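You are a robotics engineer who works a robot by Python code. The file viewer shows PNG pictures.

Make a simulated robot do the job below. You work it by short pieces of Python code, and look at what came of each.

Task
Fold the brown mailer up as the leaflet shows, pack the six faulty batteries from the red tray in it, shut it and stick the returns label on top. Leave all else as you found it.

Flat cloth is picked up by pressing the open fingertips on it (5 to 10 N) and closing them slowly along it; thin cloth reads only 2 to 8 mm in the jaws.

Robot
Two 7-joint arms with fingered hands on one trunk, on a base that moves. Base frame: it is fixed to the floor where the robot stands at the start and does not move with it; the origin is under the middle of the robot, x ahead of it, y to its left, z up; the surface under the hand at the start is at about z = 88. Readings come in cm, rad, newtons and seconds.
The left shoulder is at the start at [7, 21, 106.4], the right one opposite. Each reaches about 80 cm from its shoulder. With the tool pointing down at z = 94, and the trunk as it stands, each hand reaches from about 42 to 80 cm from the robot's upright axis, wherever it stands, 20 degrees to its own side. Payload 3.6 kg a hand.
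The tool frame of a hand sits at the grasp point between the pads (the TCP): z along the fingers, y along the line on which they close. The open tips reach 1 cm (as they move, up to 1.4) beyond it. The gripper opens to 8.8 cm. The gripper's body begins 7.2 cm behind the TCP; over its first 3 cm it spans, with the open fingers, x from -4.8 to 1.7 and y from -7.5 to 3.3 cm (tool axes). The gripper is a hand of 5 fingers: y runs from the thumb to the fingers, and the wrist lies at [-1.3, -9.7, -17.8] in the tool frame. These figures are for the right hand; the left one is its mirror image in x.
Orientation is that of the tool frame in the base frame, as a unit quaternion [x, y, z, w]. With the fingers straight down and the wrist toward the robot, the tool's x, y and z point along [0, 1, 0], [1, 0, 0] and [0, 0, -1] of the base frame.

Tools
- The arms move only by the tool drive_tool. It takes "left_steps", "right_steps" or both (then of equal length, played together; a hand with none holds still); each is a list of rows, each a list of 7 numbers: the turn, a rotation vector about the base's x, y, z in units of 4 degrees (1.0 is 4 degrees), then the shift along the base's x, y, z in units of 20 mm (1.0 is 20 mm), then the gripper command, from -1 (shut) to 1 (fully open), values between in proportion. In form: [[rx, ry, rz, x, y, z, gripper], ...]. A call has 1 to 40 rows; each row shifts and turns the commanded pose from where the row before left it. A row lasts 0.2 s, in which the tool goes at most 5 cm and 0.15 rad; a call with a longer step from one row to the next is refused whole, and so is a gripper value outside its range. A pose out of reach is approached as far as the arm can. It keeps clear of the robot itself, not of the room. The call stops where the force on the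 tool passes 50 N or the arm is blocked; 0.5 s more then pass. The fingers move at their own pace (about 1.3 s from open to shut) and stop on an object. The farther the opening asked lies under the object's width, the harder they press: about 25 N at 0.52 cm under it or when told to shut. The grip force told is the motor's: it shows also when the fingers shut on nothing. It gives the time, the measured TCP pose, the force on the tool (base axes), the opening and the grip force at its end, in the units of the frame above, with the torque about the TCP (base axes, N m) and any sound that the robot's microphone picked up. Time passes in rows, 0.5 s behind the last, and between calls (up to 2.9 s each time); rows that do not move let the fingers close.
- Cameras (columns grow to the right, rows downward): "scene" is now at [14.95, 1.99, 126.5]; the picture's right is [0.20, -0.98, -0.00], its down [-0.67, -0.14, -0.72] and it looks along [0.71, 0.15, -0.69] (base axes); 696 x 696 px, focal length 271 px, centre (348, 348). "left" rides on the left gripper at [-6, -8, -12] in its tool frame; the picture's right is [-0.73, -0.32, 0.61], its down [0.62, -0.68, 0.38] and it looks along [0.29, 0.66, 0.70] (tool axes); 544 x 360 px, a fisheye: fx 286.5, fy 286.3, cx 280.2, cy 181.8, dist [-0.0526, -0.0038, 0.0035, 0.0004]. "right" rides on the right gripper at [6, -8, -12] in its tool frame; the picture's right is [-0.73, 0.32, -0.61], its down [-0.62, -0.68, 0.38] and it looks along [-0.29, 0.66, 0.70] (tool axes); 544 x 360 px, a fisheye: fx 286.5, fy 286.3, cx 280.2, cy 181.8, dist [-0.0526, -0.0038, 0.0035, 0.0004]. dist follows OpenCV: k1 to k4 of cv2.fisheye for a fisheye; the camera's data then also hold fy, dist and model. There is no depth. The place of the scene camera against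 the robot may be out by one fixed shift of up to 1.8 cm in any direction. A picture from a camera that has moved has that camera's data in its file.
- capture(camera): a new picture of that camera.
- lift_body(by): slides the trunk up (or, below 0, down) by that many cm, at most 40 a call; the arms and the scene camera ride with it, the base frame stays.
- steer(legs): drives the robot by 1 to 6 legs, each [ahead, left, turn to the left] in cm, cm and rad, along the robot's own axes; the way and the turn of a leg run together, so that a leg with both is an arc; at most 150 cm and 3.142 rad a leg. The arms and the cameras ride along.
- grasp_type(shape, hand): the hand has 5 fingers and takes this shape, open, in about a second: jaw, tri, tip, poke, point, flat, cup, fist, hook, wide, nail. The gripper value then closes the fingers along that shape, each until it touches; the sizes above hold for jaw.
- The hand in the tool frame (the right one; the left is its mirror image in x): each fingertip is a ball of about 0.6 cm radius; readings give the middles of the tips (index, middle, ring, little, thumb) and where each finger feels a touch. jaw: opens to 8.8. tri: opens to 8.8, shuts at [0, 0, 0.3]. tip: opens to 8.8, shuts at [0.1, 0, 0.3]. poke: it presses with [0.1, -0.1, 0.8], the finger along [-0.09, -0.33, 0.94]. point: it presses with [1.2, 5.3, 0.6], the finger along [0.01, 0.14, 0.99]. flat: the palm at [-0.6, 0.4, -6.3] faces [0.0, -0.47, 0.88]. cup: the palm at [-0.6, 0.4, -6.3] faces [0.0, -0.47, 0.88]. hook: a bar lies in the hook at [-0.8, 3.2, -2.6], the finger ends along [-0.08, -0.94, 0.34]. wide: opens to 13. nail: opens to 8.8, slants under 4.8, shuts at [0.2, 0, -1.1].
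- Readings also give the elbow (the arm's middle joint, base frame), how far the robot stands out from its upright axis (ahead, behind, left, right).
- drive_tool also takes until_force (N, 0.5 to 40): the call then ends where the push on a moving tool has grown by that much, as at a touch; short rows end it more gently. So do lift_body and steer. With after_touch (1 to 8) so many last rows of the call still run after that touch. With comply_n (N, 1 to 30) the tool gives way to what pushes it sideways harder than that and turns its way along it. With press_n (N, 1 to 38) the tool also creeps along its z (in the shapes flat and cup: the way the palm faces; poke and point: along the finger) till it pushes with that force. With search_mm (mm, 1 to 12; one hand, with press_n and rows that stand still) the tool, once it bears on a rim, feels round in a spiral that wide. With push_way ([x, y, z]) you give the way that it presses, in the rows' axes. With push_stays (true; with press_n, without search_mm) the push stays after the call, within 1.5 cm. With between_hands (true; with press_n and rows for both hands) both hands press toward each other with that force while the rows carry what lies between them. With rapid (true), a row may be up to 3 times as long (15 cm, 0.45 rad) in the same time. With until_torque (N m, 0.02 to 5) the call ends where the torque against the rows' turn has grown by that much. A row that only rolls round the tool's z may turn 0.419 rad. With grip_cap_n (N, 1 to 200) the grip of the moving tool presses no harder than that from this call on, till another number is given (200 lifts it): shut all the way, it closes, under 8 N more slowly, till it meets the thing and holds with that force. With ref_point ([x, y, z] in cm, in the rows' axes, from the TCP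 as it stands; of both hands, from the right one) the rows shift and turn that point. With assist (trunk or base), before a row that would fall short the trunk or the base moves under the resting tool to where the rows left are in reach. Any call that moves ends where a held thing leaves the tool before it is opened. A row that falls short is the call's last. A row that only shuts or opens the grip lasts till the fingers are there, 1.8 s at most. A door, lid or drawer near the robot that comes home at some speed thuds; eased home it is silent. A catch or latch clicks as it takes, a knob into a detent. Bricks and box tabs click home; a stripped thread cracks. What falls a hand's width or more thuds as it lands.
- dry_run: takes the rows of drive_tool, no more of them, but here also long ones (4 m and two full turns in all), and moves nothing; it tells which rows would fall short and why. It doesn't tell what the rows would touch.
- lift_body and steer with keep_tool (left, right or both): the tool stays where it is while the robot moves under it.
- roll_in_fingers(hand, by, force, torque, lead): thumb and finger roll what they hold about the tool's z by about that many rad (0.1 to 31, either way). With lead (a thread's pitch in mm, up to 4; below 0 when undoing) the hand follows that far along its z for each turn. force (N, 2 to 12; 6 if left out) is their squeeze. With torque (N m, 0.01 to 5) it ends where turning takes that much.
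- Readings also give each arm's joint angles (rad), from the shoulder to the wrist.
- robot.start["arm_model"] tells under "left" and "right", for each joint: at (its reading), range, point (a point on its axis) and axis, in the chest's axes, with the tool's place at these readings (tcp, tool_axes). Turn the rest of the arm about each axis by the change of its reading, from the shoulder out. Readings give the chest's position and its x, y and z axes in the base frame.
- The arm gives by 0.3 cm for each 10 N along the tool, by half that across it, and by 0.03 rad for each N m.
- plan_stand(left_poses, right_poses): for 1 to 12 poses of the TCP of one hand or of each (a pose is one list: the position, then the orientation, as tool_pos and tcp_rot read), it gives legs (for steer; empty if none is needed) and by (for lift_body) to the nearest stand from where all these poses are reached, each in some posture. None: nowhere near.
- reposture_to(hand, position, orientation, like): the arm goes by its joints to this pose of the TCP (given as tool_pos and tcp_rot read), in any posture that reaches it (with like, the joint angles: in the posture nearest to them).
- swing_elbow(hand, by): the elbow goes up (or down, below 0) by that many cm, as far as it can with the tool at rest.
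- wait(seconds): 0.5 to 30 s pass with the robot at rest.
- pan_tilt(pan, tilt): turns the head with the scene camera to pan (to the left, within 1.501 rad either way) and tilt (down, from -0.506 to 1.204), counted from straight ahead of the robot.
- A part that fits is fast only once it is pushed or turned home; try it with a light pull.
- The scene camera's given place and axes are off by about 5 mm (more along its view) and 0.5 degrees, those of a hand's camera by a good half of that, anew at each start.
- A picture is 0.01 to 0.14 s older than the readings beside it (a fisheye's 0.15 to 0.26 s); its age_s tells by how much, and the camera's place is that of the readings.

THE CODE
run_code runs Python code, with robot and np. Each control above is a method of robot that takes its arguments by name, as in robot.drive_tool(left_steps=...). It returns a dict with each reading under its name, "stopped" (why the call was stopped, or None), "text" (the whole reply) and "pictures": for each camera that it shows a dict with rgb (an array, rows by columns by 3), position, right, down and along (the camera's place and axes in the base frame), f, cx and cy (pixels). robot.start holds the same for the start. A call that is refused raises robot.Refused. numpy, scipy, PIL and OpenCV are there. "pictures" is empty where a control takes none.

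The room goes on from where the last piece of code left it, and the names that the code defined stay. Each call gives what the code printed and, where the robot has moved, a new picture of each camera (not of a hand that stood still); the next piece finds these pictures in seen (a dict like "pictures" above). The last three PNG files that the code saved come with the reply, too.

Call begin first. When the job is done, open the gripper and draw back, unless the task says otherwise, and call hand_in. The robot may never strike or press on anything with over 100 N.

Request:
begin()

```text
The code runs in /workdir/runs/start0.
clock: 0.0
left_tool_pos: [54.35, 16.81, 113.46]
left_tcp_rot: [0.707, 0.707, -0.001, -0.001]
left_wrist_force: [-0.6, 0.5, -1.4]
left_wrist_torque: [0.01, 0.0, -0.01]
left_finger_gap: 8.74
left_grip_force: 0.0
left_shape: jaw
left_fingertips: [[-0.43, 4.91, 0.25], [0.88, 5.08, 0.3], [2.35, 4.97, -0.01], [3.57, 4.76, -1.6], [-0.02, -4.99, 0.15]]
left_joint angles: [2.32, 0.721, -1.791, 1.646, 1.635, -1.412, 0.911]
left_elbow: [25.66, 39.24, 123.02]
right_tool_pos: [53.19, -22.48, 115.11]
right_tcp_rot: [0.707, 0.707, -0.001, -0.002]
right_wrist_force: [-0.1, 0.5, -0.7]
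right_wrist_torque: [-0.03, -0.04, 0.02]
right_finger_gap: 8.74
right_grip_force: 0.0
right_shape: jaw
right_fingertips: [[0.47, 4.9, 0.21], [-0.93, 4.98, 0.32], [-2.31, 5.04, -0.02], [-3.57, 4.79, -1.64], [0.02, -4.92, 0.1]]
right_joint angles: [2.414, 0.834, -1.868, 1.644, 1.693, -1.412, 0.782]
right_elbow: [22.67, -41.91, 122.85]
trunk travel left (down, up): [-60.0, 34.0]
robot x, y, heading: [0.23, -0.21, -0.002]
stands out: [60.7, 26.7, 46.3, 49.2]
chest position: [0.21, 0.0, 106.36]
chest axes: [[1.0, 0.0, -0.0027], [0.0, 1.0, 0.0002], [0.0027, -0.0002, 1.0]]
head pan, tilt: [0.206, 0.757]
at 0 s; pictures: scene, right, left
```

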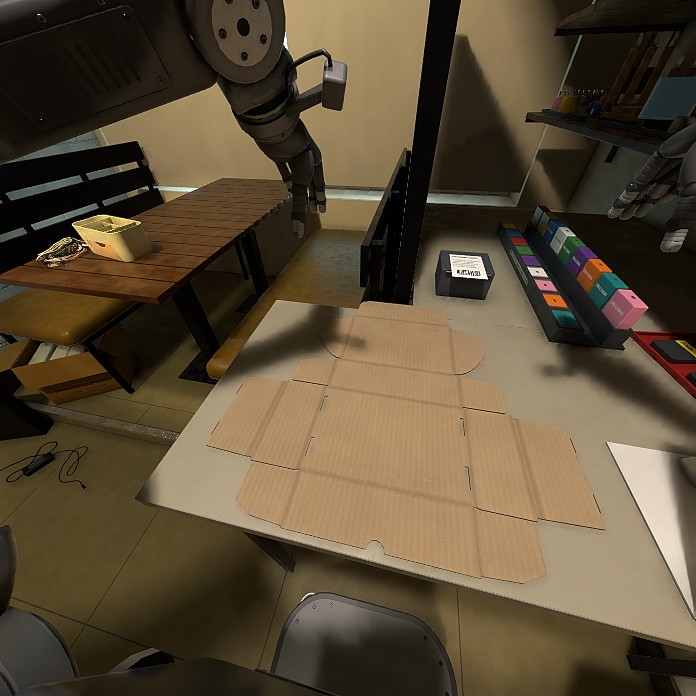

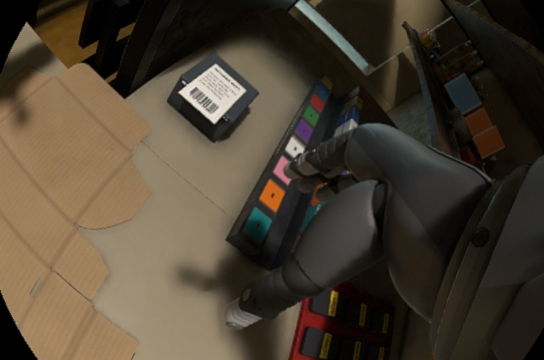

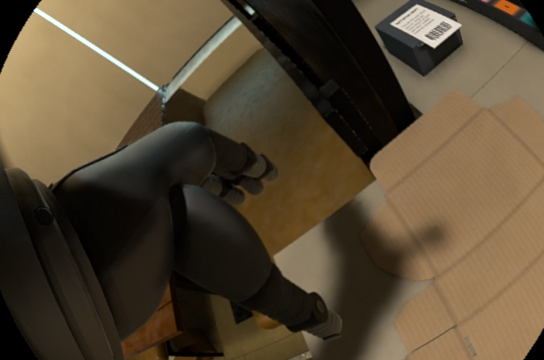

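```python
from PIL import Image
import cv2, json
print({k:v for k,v in robot.start.items() if k not in ('pictures','text')})
def save(p,name,crop=None,scale=1):
    im=Image.fromarray(p['rgb'])
    if crop: im=im.crop(crop)
    if scale!=1: im=im.resize((int(im.width*scale),int(im.height*scale)),Image.LANCZOS)
    im.save(name)
s0=robot.start['pictures']
print({k:v for k,v in s0['scene'].items() if k!='rgb'})
print({k:v for k,v in s0['left'].items() if k!='rgb'})
r=robot.pan_tilt(pan=-0.8,tilt=0.85)
print(r['text'])
r=robot.capture(camera='scene')
print(r.keys())
save(r['pictures']['scene'],'a.png',scale=2)
```

```text
{'stopped': None, 'clock': 0.0, 'left_tool_pos': [54.35, 16.81, 113.46], 'left_tcp_rot': [0.707, 0.707, -0.001, -0.001], 'left_wrist_force': [-0.6, 0.5, -1.4], 'left_wrist_torque': [0.01, 0.0, -0.01], 'left_finger_gap': 8.74, 'left_grip_force': 0.0, 'left_shape': 'jaw', 'left_fingertips': [[-0.43, 4.91, 0.25], [0.88, 5.08, 0.3], [2.35, 4.97, -0.01], [3.57, 4.76, -1.6], [-0.02, -4.99, 0.15]], 'left_joint angles': [2.32, 0.721, -1.791, 1.646, 1.635, -1.412, 0.911], 'left_elbow': [25.66, 39.24, 123.02], 'right_tool_pos': [53.19, -22.48, 115.11], 'right_tcp_rot': [0.707, 0.707, -0.001, -0.002], 'right_wrist_force': [-0.1, 0.5, -0.7], 'right_wrist_torque': [-0.03, -0.04, 0.02], 'right_finger_gap': 8.74, 'right_grip_force': 0.0, 'right_shape': 'jaw', 'right_fingertips': [[0.47, 4.9, 0.21], [-0.93, 4.98, 0.32], [-2.31, 5.04, -0.02], [-3.57, 4.79, -1.64], [0.02, -4.92, 0.1]], 'right_joint angles': [2.414, 0.834, -1.868, 1.644, 1.693, -1.412, 0.782], 'right_elbow': [22.67, -41.91, 122.85], 'trunk travel left (down, up)': [-60.0, 34.0], 'robot x, y, heading': [0.23, -0.21, -0.002], 'stands out': [60.7, 26.7, 46.3, 49.2], 'chest position': [0.21, 0.0, 106.36], 'chest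 axes': [[1.0, 0.0, -0.0027], [0.0, 1.0, 0.0002], [0.0027, -0.0002, 1.0]], 'head pan, tilt': [0.206, 0.757], 'arm_model': {'left': {'at': [2.31972, 0.72134, -1.79158, 1.64567, 1.63607, -1.41232, 0.91089], 'range': [[-1.15192, 2.96706], [-0.40143, 2.56563], [-2.56563, 2.56563], [0.03491, 2.51327], [-2.86234, 2.86234], [-1.41372, 1.41372], [-3.00197, 3.00197]], 'point': [[6.71, 14.25, 0.03], [6.71, 21.05, 0.03], [11.76, 27.12, 4.75], [25.35, 39.17, 16.57], [32.45, 33.66, 20.37], [43.89, 18.22, 25.14], [47.22, 18.22, 20.76]], 'axis': [[0.0, -1.0, 0.0002], [-0.6828, 0.0001, 0.7306], [-0.5486, -0.6605, -0.5127], [0.5606, 0.1643, -0.8116], [-0.5774, 0.7801, -0.241], [-0.6288, -0.6132, -0.4782], [-0.6054, 0.0, 0.796]], 'slides': [False, False, False, False, False, False, False], 'tcp': [53.66, 16.95, 7.4], 'tool_axes': [[-0.0001, 1.0, -0.0001], [1.0, 0.0001, 0.0044], [0.0044, -0.0001, -1.0]]}, 'right': {'at': [2.41431, 0.83357, -1.86768, 1.6434, 1.6921, -1.41249, 0.78121], 'range': [[-1.15192, 2.96706], [-0.40143, 2.56563], [-2.56563, 2.56563], [0.03491, 2.51327], [-2.86234, 2.86234], [-1.41372, 1.41372], [-3.00197, 3.00197]], 'point': [[6.71, -14.22, 0.04], [6.71, -21.01, 0.04], [10.81, -27.82, 4.67], [22.38, -41.85, 16.46], [29.92, -37.39, 20.78], [42.87, -23.62, 26.69], [46.2, -23.63, 22.31]], 'axis': [[0.0, -1.0, 0.0002], [0.7488, -0.0001, -0.6628], [0.4456, -0.7402, 0.5035], [-0.5725, 0.1968, 0.7959], [0.6541, 0.695, 0.2987], [0.56, -0.7103, 0.4263], [0.6052, -0.0006, -0.7961]], 'slides': [False, False, False, False, False, False, False], 'tcp': [52.63, -22.37, 8.95], 'tool_axes': [[0.0007, 1.0, -0.0003], [1.0, -0.0007, 0.0042], [0.0042, -0.0003, -1.0]]}}}
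{'position': array([ 14.95,   1.99, 126.5 ]), 'right': array([ 2.045e-01, -9.789e-01, -7.000e-04]), 'down': array([-0.6748, -0.1404, -0.7245]), 'along': array([ 0.7091,  0.1486, -0.6893]), 'f': 270.6, 'cx': 348.0, 'cy': 348.0, 'age_s': 0.032}
{'position': array([ 46.21,  10.91, 125.51]), 'right': array([-0.3229, -0.7254, -0.6079]), 'down': array([-0.6815,  0.6239, -0.3825]), 'along': array([ 0.6567,  0.2907, -0.6958]), 'f': 286.5, 'cx': 280.2, 'cy': 181.8, 'fy': 286.3, 'dist': array([-0.0526, -0.0038,  0.0035,  0.0004]), 'model': 'fisheye', 'age_s': 0.256}
clock: 1.7
left_tool_pos: [54.32, 16.82, 113.43]
left_tcp_rot: [0.707, 0.707, -0.001, -0.001]
left_wrist_force: [-0.4, -0.2, 0.2]
left_wrist_torque: [0.0, -0.01, 0.01]
left_finger_gap: 8.74
left_grip_force: 0.0
left_shape: jaw
left_fingertips: [[-0.43, 4.91, 0.25], [0.88, 5.08, 0.3], [2.35, 4.97, -0.01], [3.57, 4.76, -1.6], [-0.02, -4.99, 0.15]]
left_joint angles: [2.32, 0.723, -1.791, 1.646, 1.637, -1.414, 0.911]
left_elbow: [25.66, 39.24, 123.02]
right_tool_pos: [53.22, -22.53, 115.14]
right_tcp_rot: [0.707, 0.707, -0.001, -0.002]
right_wrist_force: [-0.8, 0.2, -0.6]
right_wrist_torque: [-0.02, 0.0, -0.01]
right_finger_gap: 8.74
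right_grip_force: 0.1
right_shape: jaw
right_fingertips: [[0.47, 4.9, 0.21], [-0.93, 4.98, 0.32], [-2.31, 5.04, -0.02], [-3.57, 4.79, -1.64], [0.02, -4.92, 0.1]]
right_joint angles: [2.414, 0.833, -1.868, 1.641, 1.693, -1.414, 0.778]
right_elbow: [22.67, -41.91, 122.85]
trunk travel left (down, up): [-60.0, 34.0]
robot x, y, heading: [0.23, -0.21, -0.002]
stands out: [60.7, 26.7, 46.3, 49.2]
chest position: [0.21, 0.0, 106.36]
chest axes: [[1.0, 0.0, -0.0027], [0.0, 1.0, 0.0002], [0.0027, -0.0002, 1.0]]
head pan, tilt: [-0.801, 0.852]
dict_keys(['stopped', 'text', 'taken', 'pictures'])
at 2 s; pictures: scene, a.png
```

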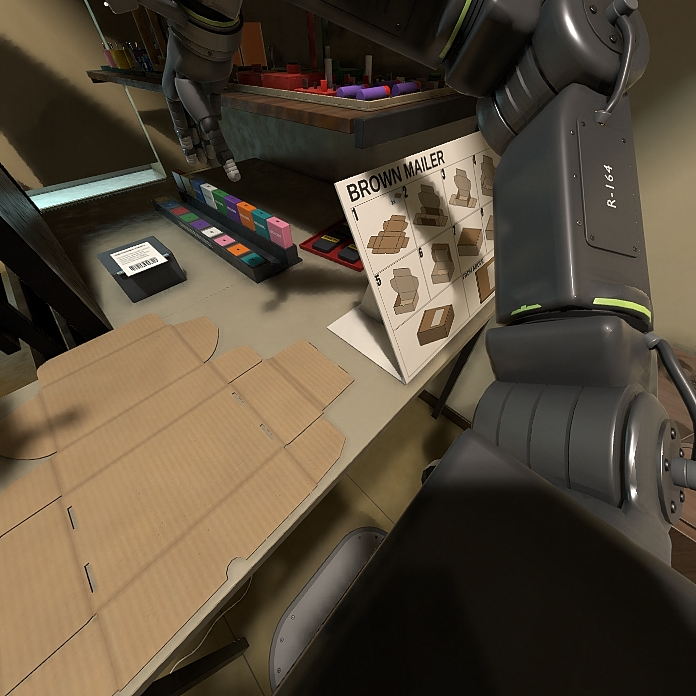

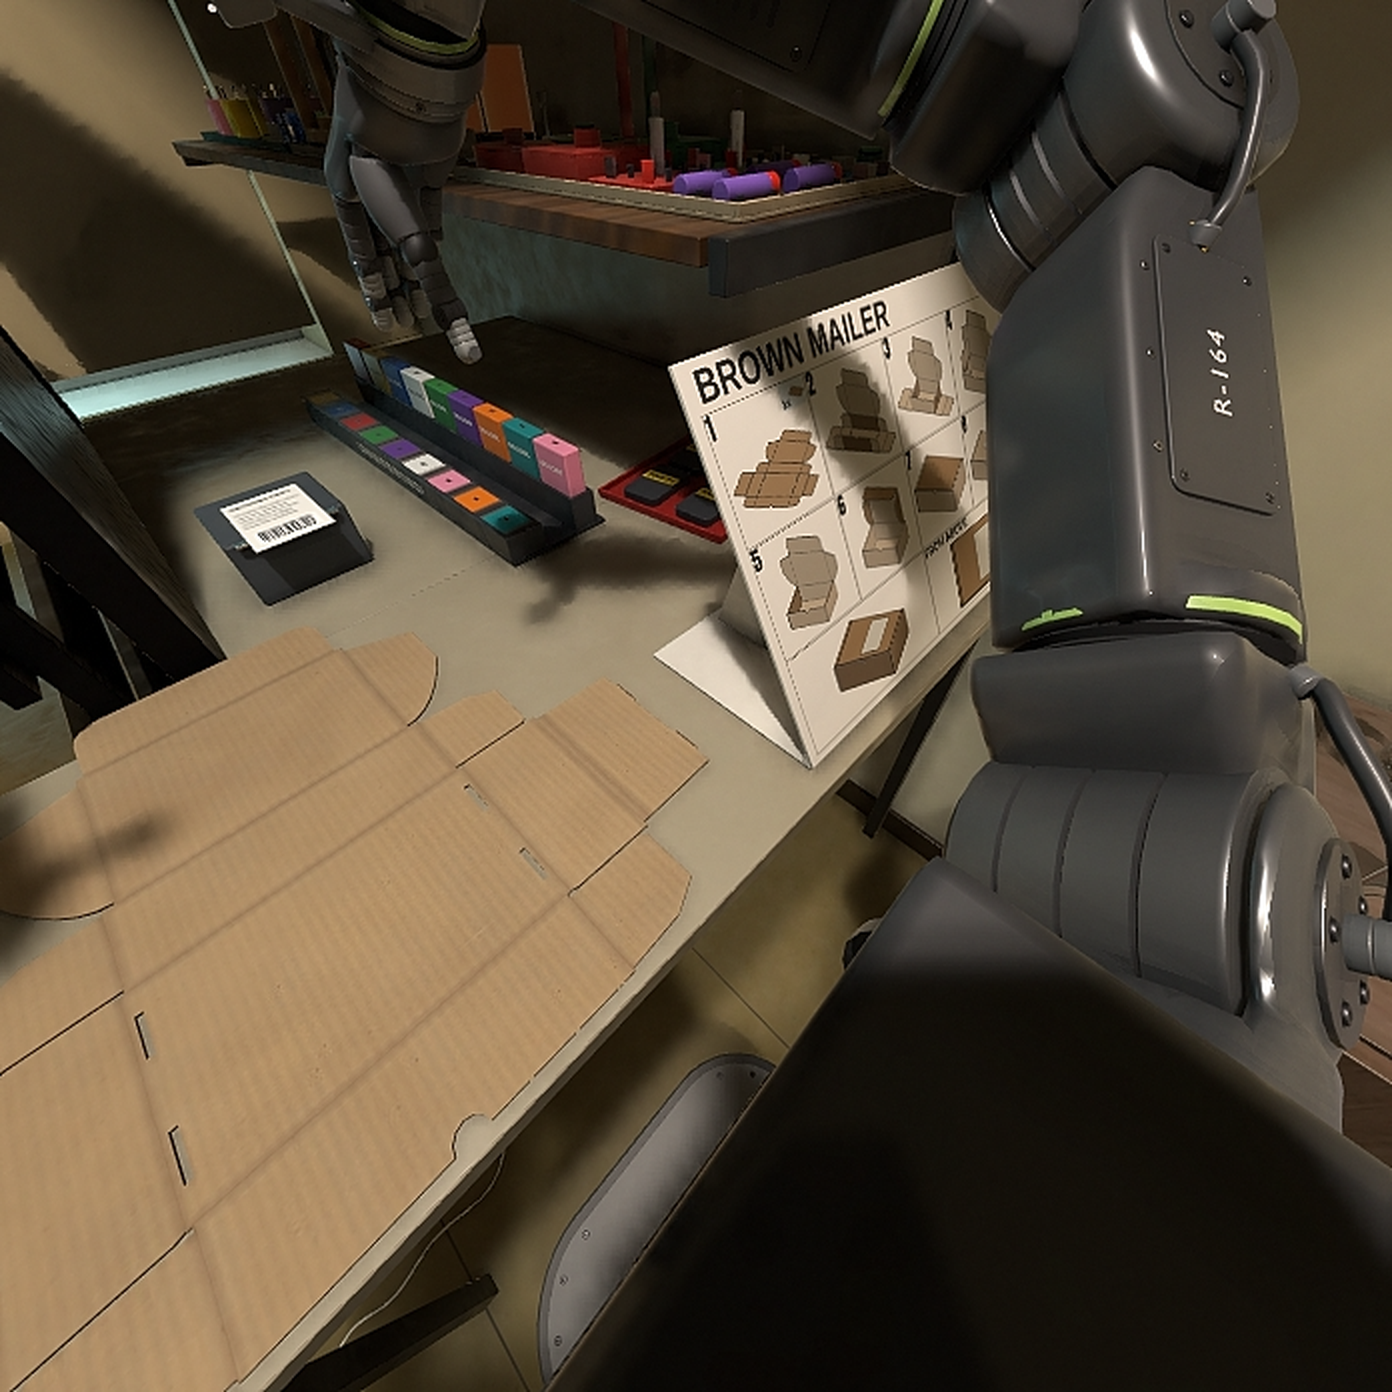

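```python
from scipy.spatial.transform import Rotation as Rot
np.set_printoptions(precision=2,suppress=True,linewidth=150)
def ray(p,u,v):
    if p.get('model')=='fisheye':
        K=np.array([[p['f'],0,p['cx']],[0,p['fy'],p['cy']],[0,0,1.]])
        x,y=cv2.fisheye.undistortPoints(np.array([[[u,v]]],float),K,np.array(p['dist'],float))[0,0]
    else:
        x=(u-p['cx'])/p['f'];y=(v-p['cy'])/p['f']
    d=p['along']+x*p['right']+y*p['down']
    return d/np.linalg.norm(d)
def onz(p,u,v,z=88.):
    d=ray(p,u,v);t=(z-p['position'][2])/d[2]
    return p['position']+t*d
def proj(p,P):
    P=np.atleast_2d(np.array(P,float))-p['position']
    c=np.stack([P@p['right'],P@p['down'],P@p['along']],1)
    if p.get('model')=='fisheye':
        r=np.hypot(c[:,0],c[:,1]);th=np.arctan2(r,c[:,2]);k=p['dist']
        td=th*(1+k[0]*th**2+k[1]*th**4+k[2]*th**6+k[3]*th**8)
        s=td/np.maximum(r,1e-9)
        return np.stack([p['cx']+p['f']*c[:,0]*s,p['cy']+p['fy']*c[:,1]*s],1)
    zz=np.where(c[:,2]>1e-3,c[:,2],1e-3)
    return np.stack([p['cx']+p['f']*c[:,0]/zz,p['cy']+p['f']*c[:,1]/zz],1)
def tri(obs):
    A=np.zeros((3,3));b=np.zeros(3)
    for p,u,v in obs:
        d=ray(p,u,v);M=np.eye(3)-np.outer(d,d);A+=M;b+=M@p['position']
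    X=np.linalg.solve(A,b)
    res=[np.linalg.norm(np.cross(X-p['position'],ray(p,u,v))) for p,u,v in obs]
    return X,np.array(res)
def topview(p,name,x0,x1,y0,y1,z=88.,ppc=12,grid=5):
    xs=np.arange(x1,x0,-1/ppc);ys=np.arange(y1,y0,-1/ppc)
    X,Y=np.meshgrid(xs,ys,indexing='ij')
    uv=proj(p,np.stack([X.ravel(),Y.ravel(),np.full(X.size,z)],1)).reshape(*X.shape,2).astype(np.float32)
    im=cv2.remap(np.ascontiguousarray(p['rgb']),uv[...,0],uv[...,1],cv2.INTER_CUBIC)
    if grid:
        for x in np.arange(np.ceil(x0/grid)*grid,x1,grid):
            r=int(round((x1-x)*ppc));cv2.line(im,(0,r),(12,r),(0,255,255),1);cv2.putText(im,'%g'%x,(14,r+4),0,0.45,(0,255,255),1)
            for y in np.arange(np.ceil(y0/grid)*grid,y1,grid):
                c=int(round((y1-y)*ppc));cv2.drawMarker(im,(c,r),(0,255,255),cv2.MARKER_CROSS,5,1)
        for y in np.arange(np.ceil(y0/grid)*grid,y1,grid):
            c=int(round((y1-y)*ppc));cv2.line(im,(c,0),(c,12),(0,255,255),1);cv2.putText(im,'%g'%y,(c-10,26),0,0.45,(0,255,255),1)
    Image.fromarray(im).save(name)
    return im
s1=r['pictures']['scene']
topview(s0['scene'],'t0.png',15,95,-45,45)
topview(s1,'t1.png',15,95,-70,20)
for uv in [(405,384),(327,328),(300,247)]: print(onz(s1,*uv))
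# look around
ims=[]
for pan,tilt in [(-1.5,0.5),(1.5,0.5)]:
    robot.pan_tilt(pan=pan,tilt=tilt); ims.append(robot.capture(camera='scene')['pictures']['scene']['rgb'])
Image.fromarray(np.hstack(ims)).save('a.png')
r=robot.pan_tilt(pan=-0.5,tilt=0.3)
```

```text
[ 22.34 -31.17  88.  ]
[ 41.21 -31.13  88.  ]
[ 69.56 -47.43  88.  ]
at 8 s; pictures: scene, t0.png, t1.png, a.png
```

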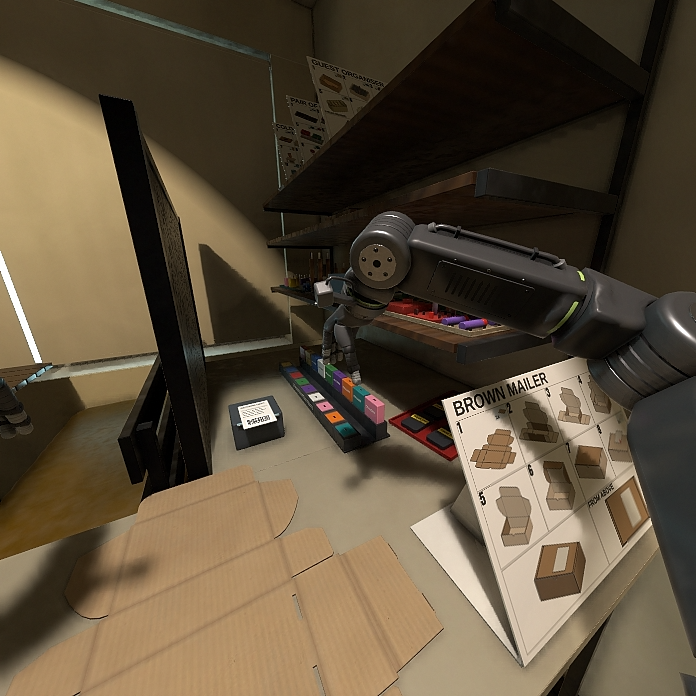

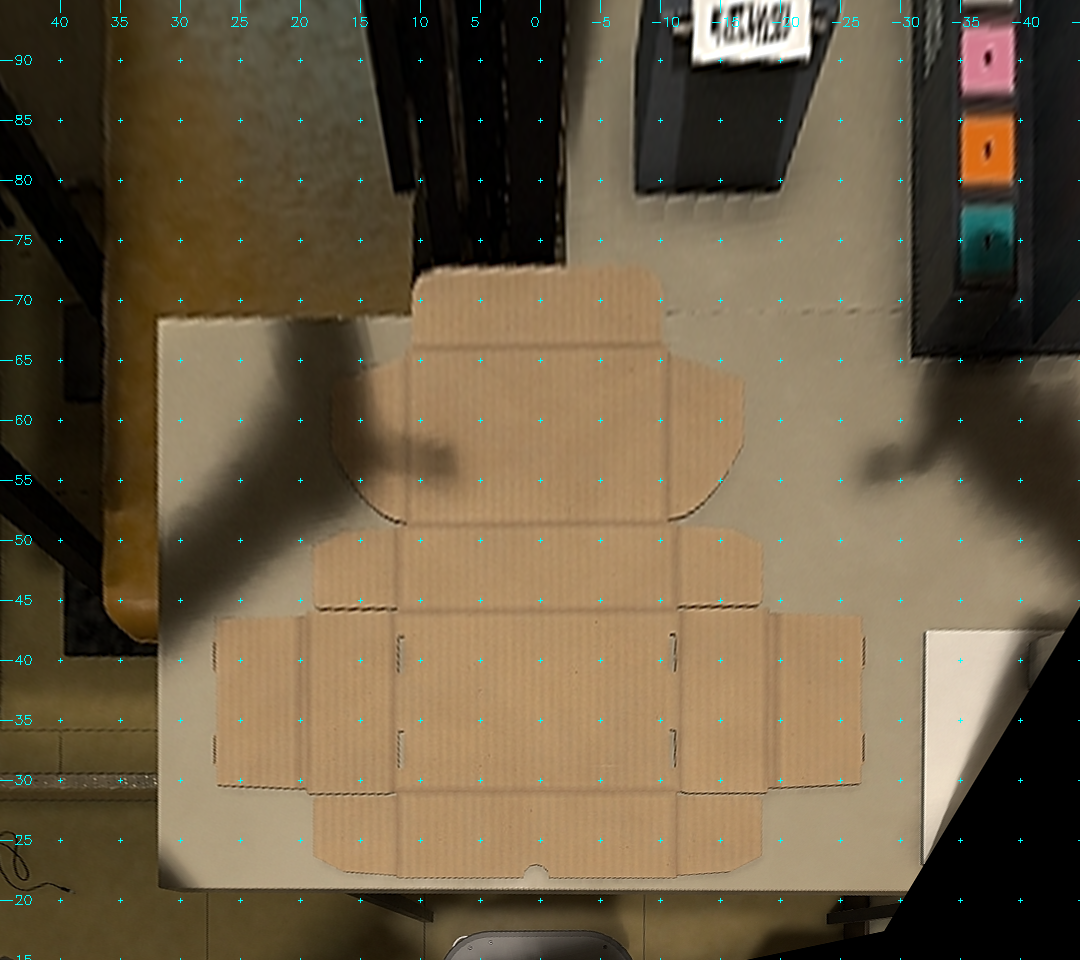

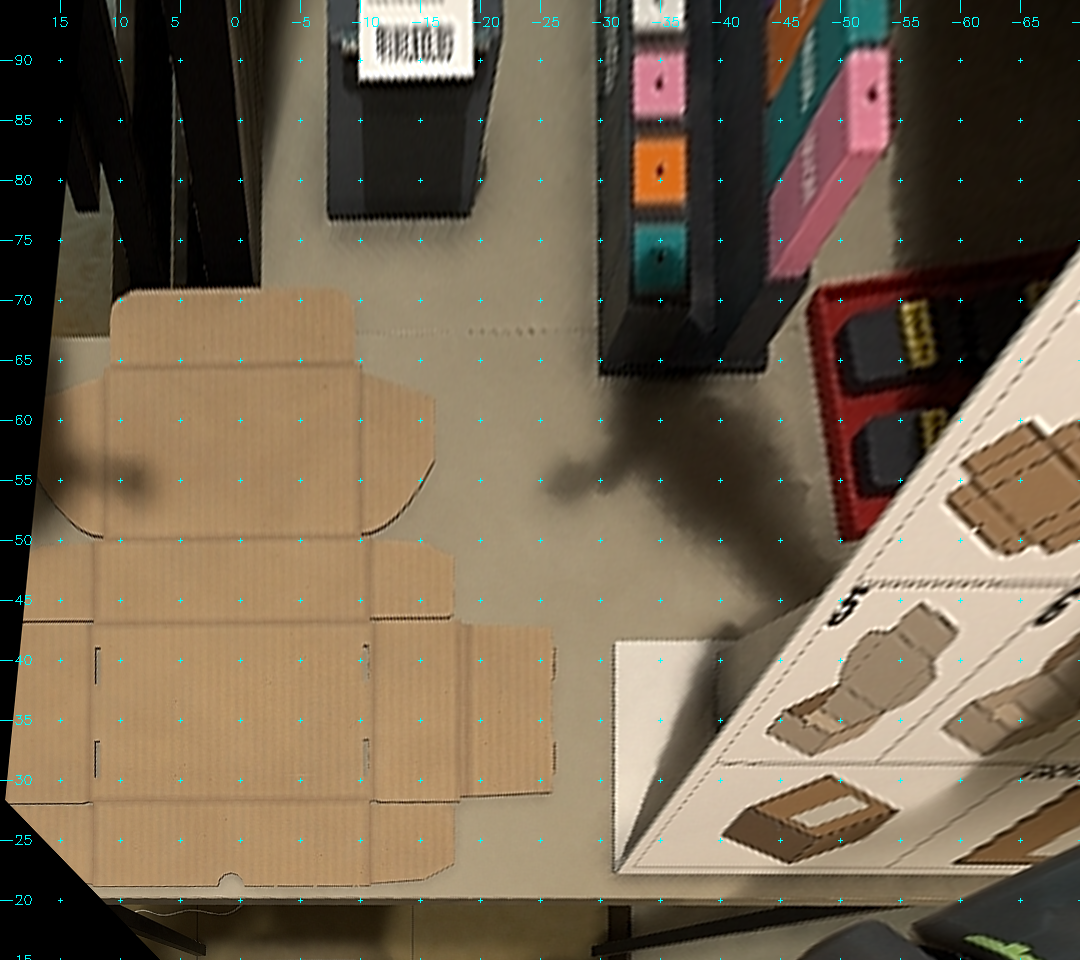

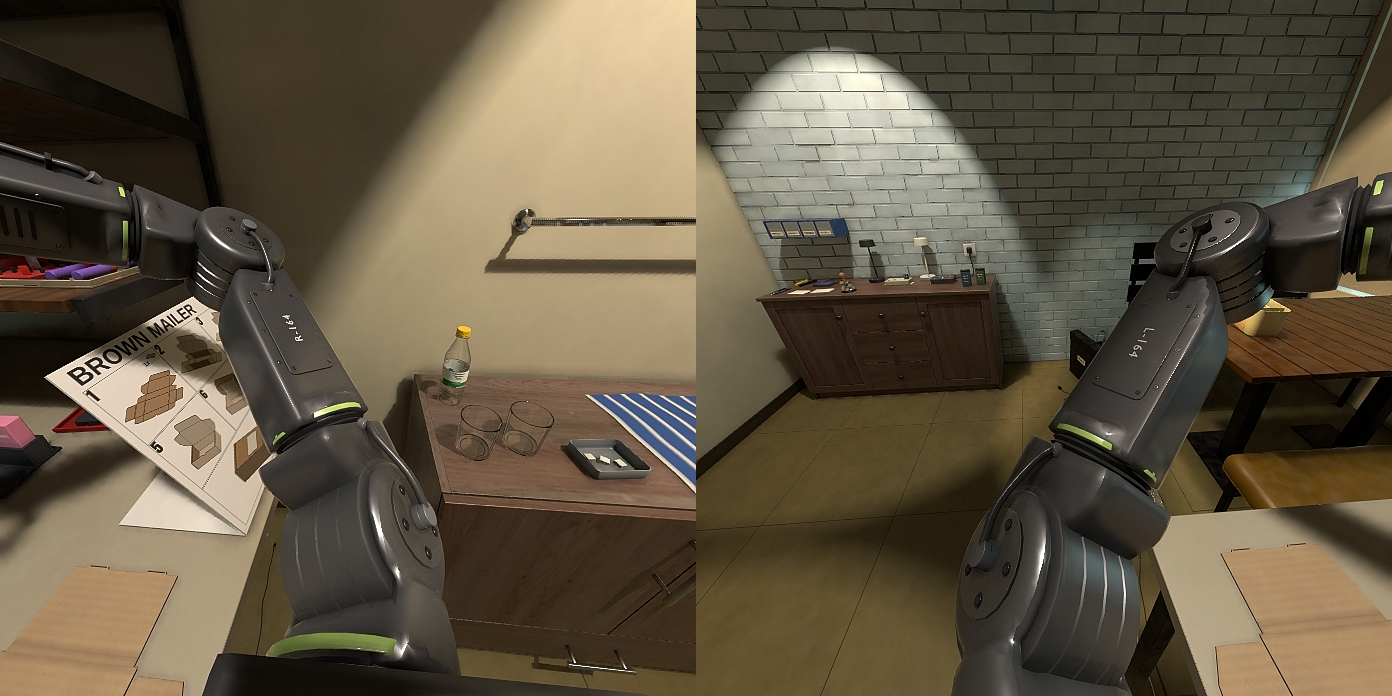

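```python
def brief(r,hands=('left','right')):
    print('stopped:',r.get('stopped'),'t',r.get('clock'),'base',r.get('robot x, y, heading'),'chest',r.get('chest position'))
    for h in hands:
        if h+'_tool_pos' in r:
            print(' ',h,r[h+'_tool_pos'],r[h+'_tcp_rot'],'F',r[h+'_wrist_force'],'gap',r[h+'_finger_gap'],'gf',r[h+'_grip_force'],'elb',r[h+'_elbow'])
    known=('clock','stopped','text','pictures','robot x, y, heading','chest position','chest axes','head pan, tilt','stands out','trunk travel left (down, up)')
    for k,v in r.items():
        if k in known or k.startswith('left_') or k.startswith('right_'): continue
        print('  ',k,v)
r=robot.steer(legs=[[-28,0,0]]);brief(r)
r=robot.pan_tilt(pan=-0.75,tilt=0.55)
p=robot.capture(camera='scene')['pictures']['scene']
save(p,'a.png',scale=2)
```

```text
stopped: None t 11.1 base [-28.5, -0.2, -0.002] chest [-27.77, -0.12, 106.34]
  left [26.15, 16.91, 113.38] [0.708, 0.706, -0.002, -0.001] F [0.0, 0.2, 0.1] gap 8.74 gf 0.1 elb [-2.36, 38.95, 122.89]
  right [25.13, -22.4, 115.0] [0.708, 0.706, -0.001, -0.002] F [-0.8, 0.6, 0.0] gap 8.74 gf 0.0 elb [-5.65, -41.96, 122.73]
at 12 s; pictures: scene, right, left, a.png
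```

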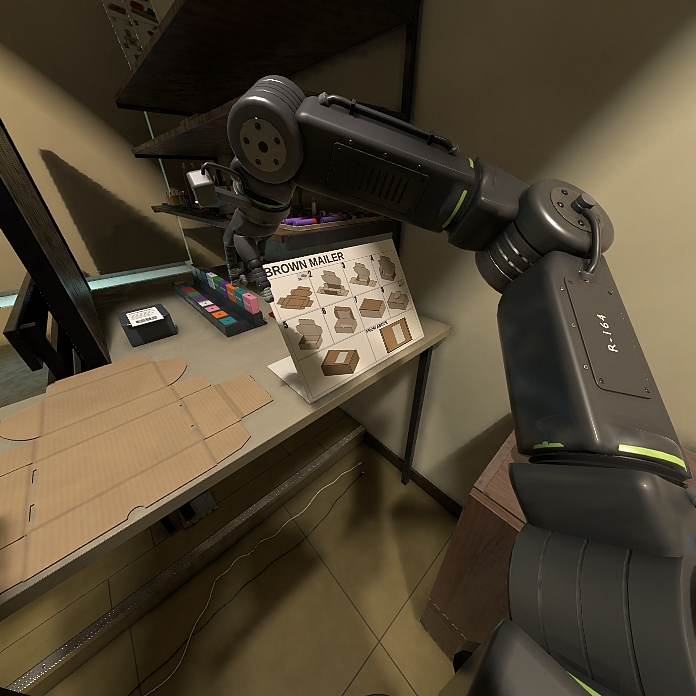

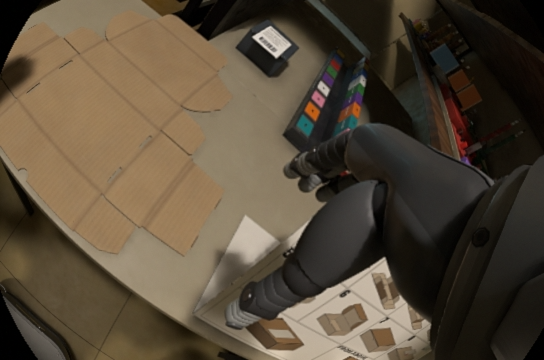

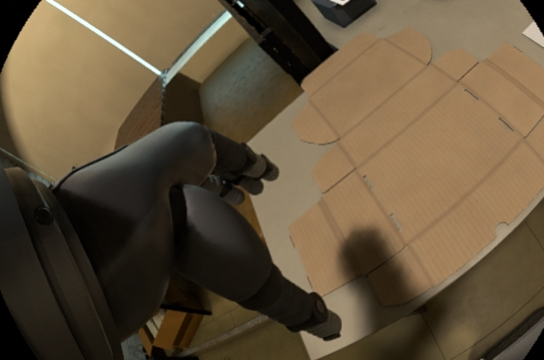

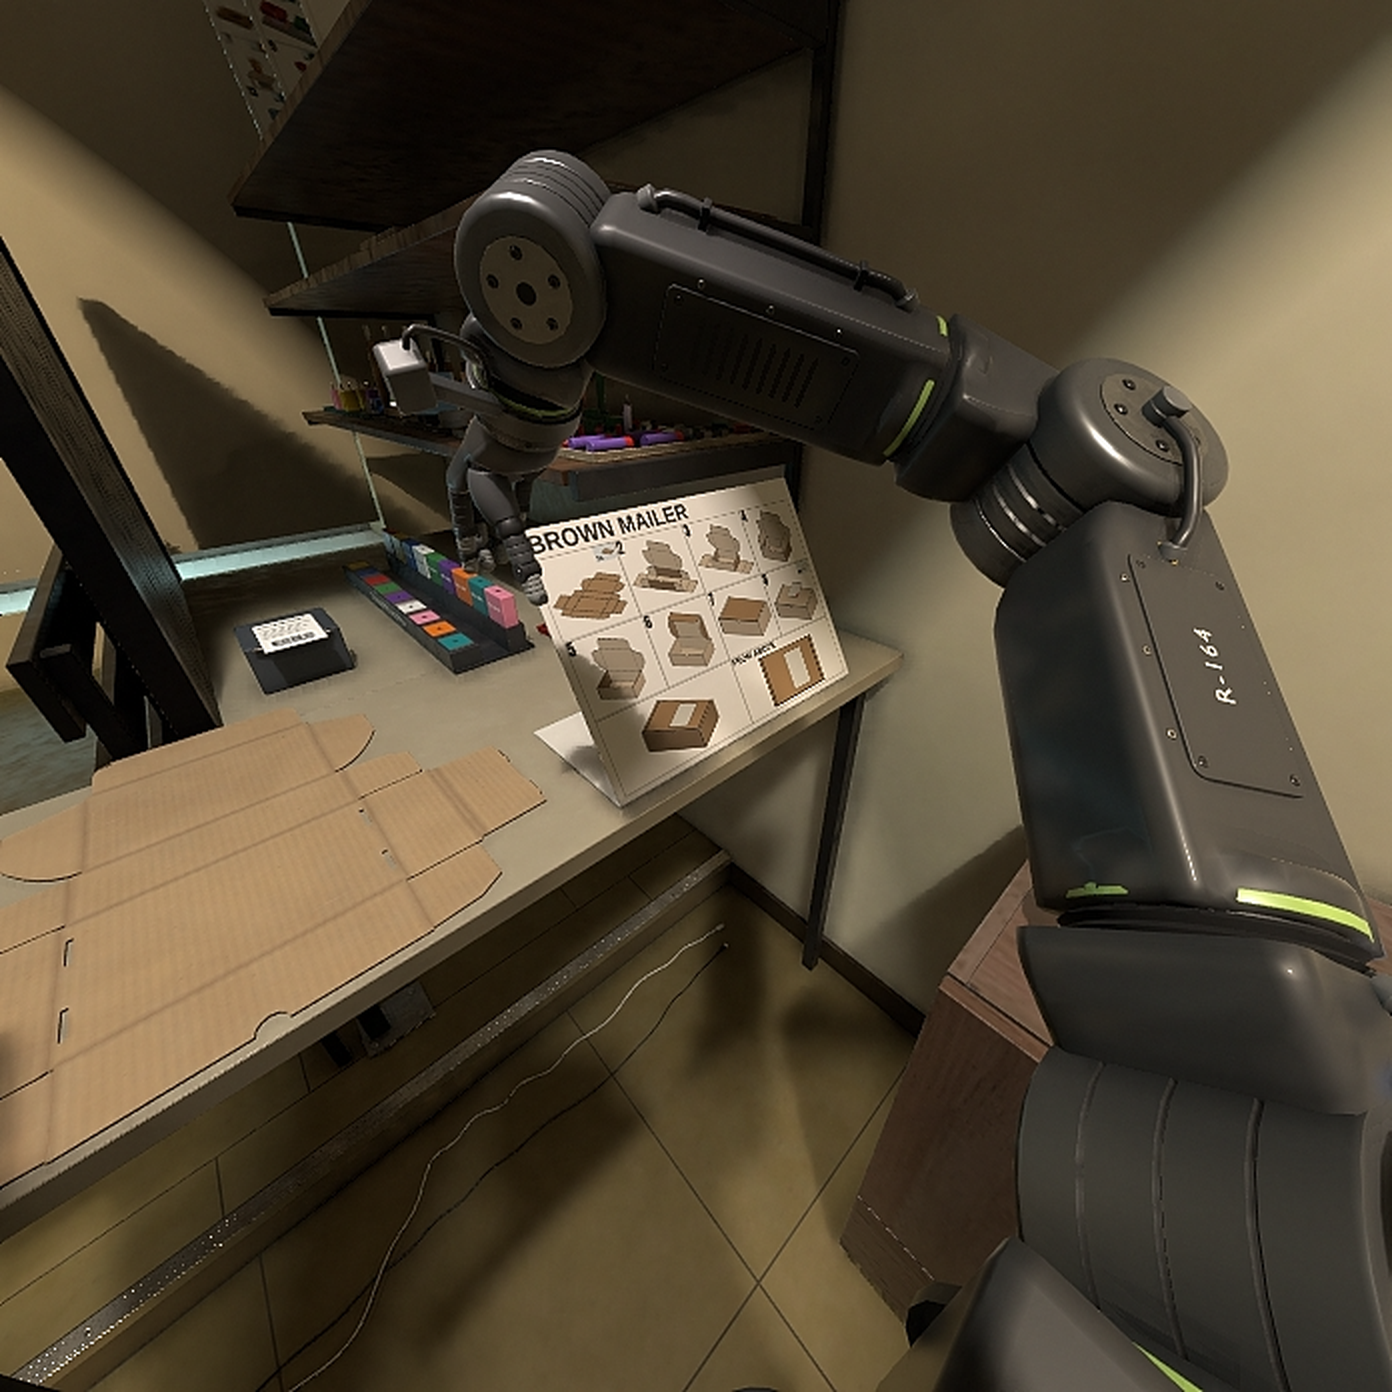

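```python
s2=p
print(tri([(s1,334,182),(s2,263,264)]))
print(onz(s2,312,404),onz(s2,424,338))
S={'r':r}
G={'left':1.0,'right':1.0}
def upd(r):
    if 'left_tool_pos' in r: S['r']=r
    return r
def pose(h):
    r=S['r'];return np.array(r[h+'_tool_pos'],float),Rot.from_quat(r[h+'_tcp_rot'])
def RZY(z,y):
    z=np.array(z,float);z/=np.linalg.norm(z);y=np.array(y,float);y=y-z*(y@z);y/=np.linalg.norm(y)
    return Rot.from_matrix(np.stack([np.cross(y,z),y,z],1))
DOWN=RZY([0,0,-1],[1,0,0])
def rows_path(h,wps,step=2.0,astep=0.1,start=None,g0=None,ns=None):
    # wps: list of (pos,R,grip)
    P,R=start if start is not None else pose(h)
    g=G[h] if g0 is None else g0
    rows=[];cnt=[]
    for i,w in enumerate(wps):
        P1=P if w[0] is None else np.array(w[0],float);R1=R if w[1] is None else w[1]
        g1=g if len(w)<3 or w[2] is None else w[2]
        d=P1-P;rv=(R1*R.inv()).as_rotvec()
        n=max(1,int(np.ceil(max(np.linalg.norm(d)/step,np.linalg.norm(rv)/astep)-1e-6)))
        if ns is not None: n=ns[i]
        for k in range(n):
            rows.append([float(v) for v in list(rv/n/np.radians(4))+list(d/n/2.0)+[g1]])
        cnt.append(n);P,R,g=P1,R1,g1
    return rows,cnt
def go(h,wps,step=2.5,astep=0.12,quiet=False,**kw):
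    rows,_=rows_path(h,wps,step,astep)
    for i in range(0,len(rows),40):
        r=upd(robot.drive_tool(**{h+'_steps':rows[i:i+40]},**kw))
        if r['stopped']: break
    G[h]=rows[-1][6]
    if not quiet: brief(r,(h,))
    return r
def go2(wl,wr,step=2.5,astep=0.12,quiet=False,**kw):
    _,cl=rows_path('left',wl,step,astep);_,cr=rows_path('right',wr,step,astep)
    ns=[max(a,b) for a,b in zip(cl,cr)]
    L,_=rows_path('left',wl,ns=ns);Rr,_=rows_path('right',wr,ns=ns)
    for i in range(0,len(L),40):
        r=upd(robot.drive_tool(left_steps=L[i:i+40],right_steps=Rr[i:i+40],**kw))
        if r['stopped']: break
    G['left']=L[-1][6];G['right']=Rr[-1][6]
    if not quiet: brief(r)
    return r
def dry(h,wps,step=4,astep=0.14):
    rows,_=rows_path(h,wps,step,astep)
    if len(rows)>40: rows,_=rows_path(h,wps,20,0.6)
    r=robot.dry_run(**{h+'_steps':rows});print(r['text']);return r
def cap(c): return robot.capture(camera=c)['pictures'][c]
CAMP={'right':np.array([6,-8,-12.]),'left':np.array([-6,-8,-12.])}
CAMR={'right':np.array([[-0.73,0.32,-0.61],[-0.62,-0.68,0.38],[-0.29,0.66,0.70]]).T,'left':np.array([[-0.73,-0.32,0.61],[0.62,-0.68,0.38],[0.29,0.66,0.70]]).T}
def campose(h,c,target,down):
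    a=np.array(target,float)-c;a/=np.linalg.norm(a);d=np.array(down,float);d-=a*(d@a);d/=np.linalg.norm(d)
    M=np.stack([np.cross(d,a),d,a],1)
    R=Rot.from_matrix(M@np.linalg.inv(CAMR[h]))
    return np.array(c)-R.apply(CAMP[h]),R
# the fingers cover the right of the picture: aim so that the leaflet is in the left half
P,R=campose('right',np.array([8,-40,113.]),[28,-62,100],[-0.4,0,-1])
print(P,R.as_matrix())
dry('right',[(P,R)])
```

```text
(array([ 41.59, -34.75, 113.09]), array([0.25, 0.25]))
[ 21.89 -31.32  88.  ] [ 21.86 -73.68  88.  ]
[ 16.35 -49.87 104.23] [[ 0.57  0.52  0.64]
 [ 0.67 -0.75  0.01]
 [ 0.48  0.42 -0.77]]
every row is in reach
right fingertips at the last pose, as now bent (base frame): [[19.1, -53.1, 106.5], [18.4, -54.2, 105.8], [17.4, -55.1, 105.3], [15.5, -55.8, 105.9], [13.6, -46.1, 102.1]]
at 12 s; pictures: scene
```

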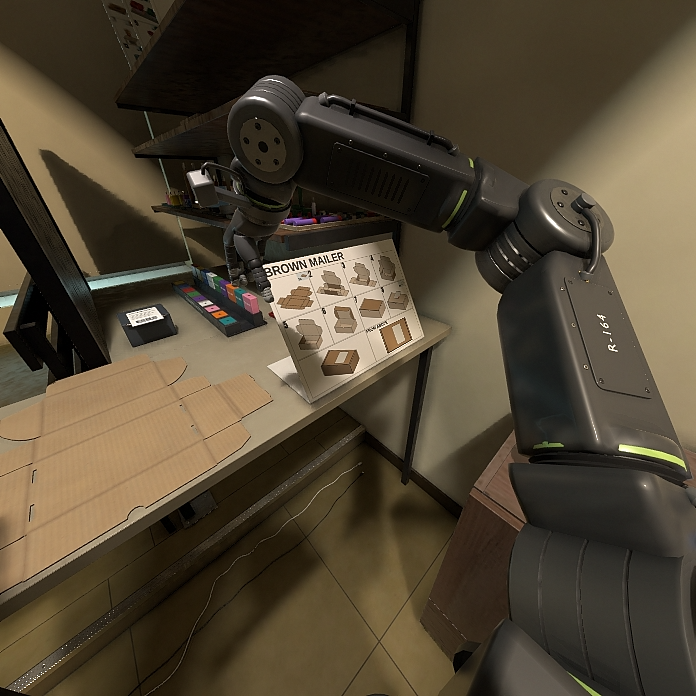

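```python
P,R=campose('right',np.array([12,-47,114.]),[28,-57,101],[-0.5,0,-0.8])
print(P,R.as_matrix())
dry('right',[([20,-35,118],DOWN),(P,R)])
r=go('right',[([20,-35,118],DOWN),(P,R)])
def leafview(p,name,ppc=30):
    O=np.array([22,-30.,88]);up=np.array([19.6-1,0,25.1]);up/=np.linalg.norm(up)
    a=np.arange(33,-1,-1/ppc);b=np.arange(0,46,1/ppc)
    A,B=np.meshgrid(a,b,indexing='ij')
    PP=O+A.reshape(-1,1)*up+B.reshape(-1,1)*np.array([0,-1.,0])
    uv=proj(p,PP).reshape(*A.shape,2).astype(np.float32)
    im=cv2.remap(np.ascontiguousarray(p['rgb']),uv[...,0],uv[...,1],cv2.INTER_CUBIC)
    Image.fromarray(im).save(name)
p=cap('right');leafview(p,'a.png')
```

```text
[ 21.09 -53.24 102.94] [[ 0.45  0.76  0.48]
 [ 0.75 -0.61  0.26]
 [ 0.49  0.24 -0.84]]
every row is in reach
right fingertips at the last pose, as now bent (base frame): [[24.9, -55.7, 104.3], [24.4, -56.8, 103.6], [23.6, -58.0, 103.1], [22.1, -59.2, 103.8], [17.2, -50.1, 101.7]]
stopped: None t 16.9 base [-28.5, -0.2, -0.002] chest [-27.96, -0.04, 106.56]
  right [20.97, -53.21, 103.07] [0.851, 0.443, 0.283, -0.002] F [-0.2, 0.2, -0.1] gap 8.78 gf 0.0 elb [-22.01, -51.7, 102.64]
   right joints allow a turn about the tool's z of [0.698, -1.745]
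at 17 s; pictures: scene, right, a.png
```

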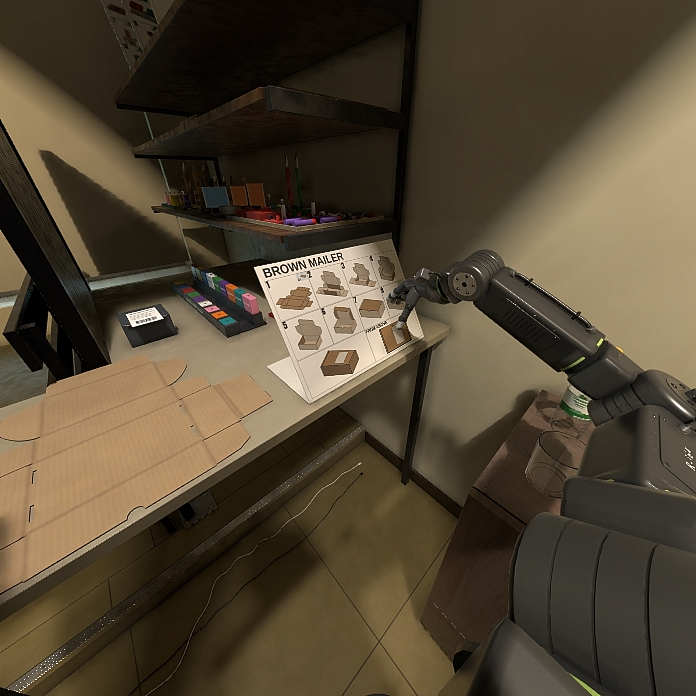

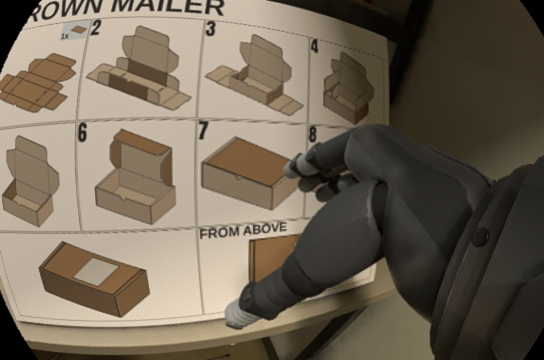

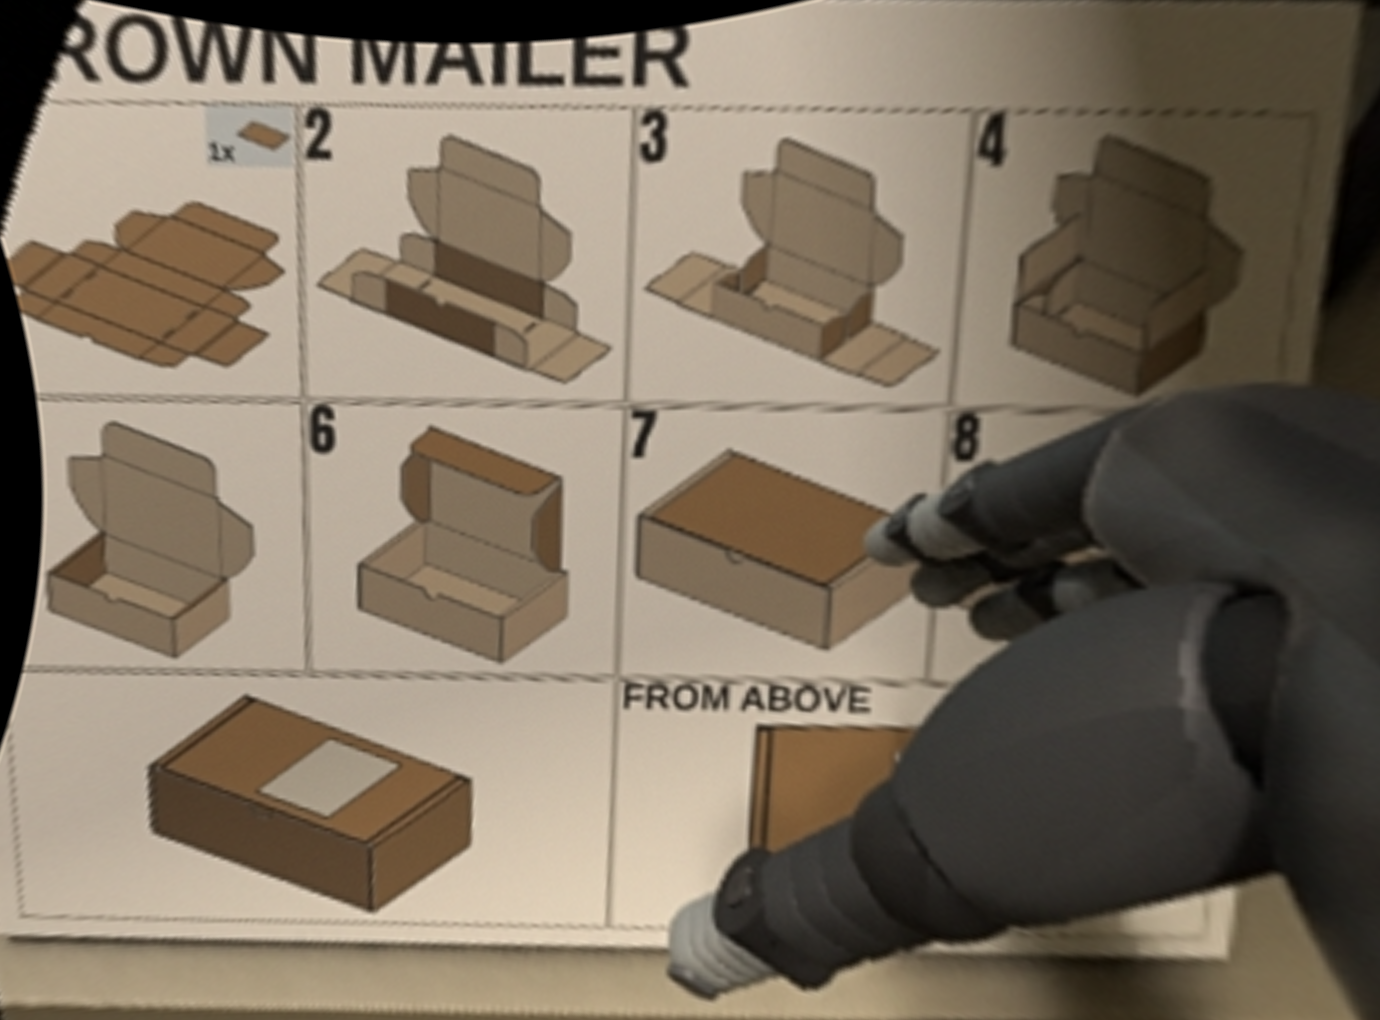

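```python
P,R=campose('right',np.array([12,-50,113.]),[21,-70,100],[-0.5,0,-0.8])
print(P,R.as_matrix())
dry('right',[(P,R)])
r=go('right',[(P,R)])
p=cap('right');leafview(p,'a.png')
```

```text
[ 15.83 -61.26 102.88] [[ 0.79  0.45  0.42]
 [ 0.53 -0.84 -0.11]
 [ 0.3   0.31 -0.9 ]]
every row is in reach
right fingertips at the last pose, as now bent (base frame): [[18.5, -65.1, 104.3], [17.4, -65.9, 103.8], [16.2, -66.6, 103.6], [14.4, -67.0, 104.6], [13.6, -57.0, 101.1]]
stopped: None t 18.5 base [-28.5, -0.2, -0.002] chest [-27.96, -0.05, 106.56]
  right [15.69, -61.26, 102.81] [0.94, 0.26, 0.192, 0.11] F [-0.7, 0.1, -0.5] gap 8.78 gf 0.1 elb [-22.94, -51.72, 102.14]
   right joints allow a turn about the tool's z of [0.175, -1.92]
at 19 s; pictures: scene, right, a.png
```

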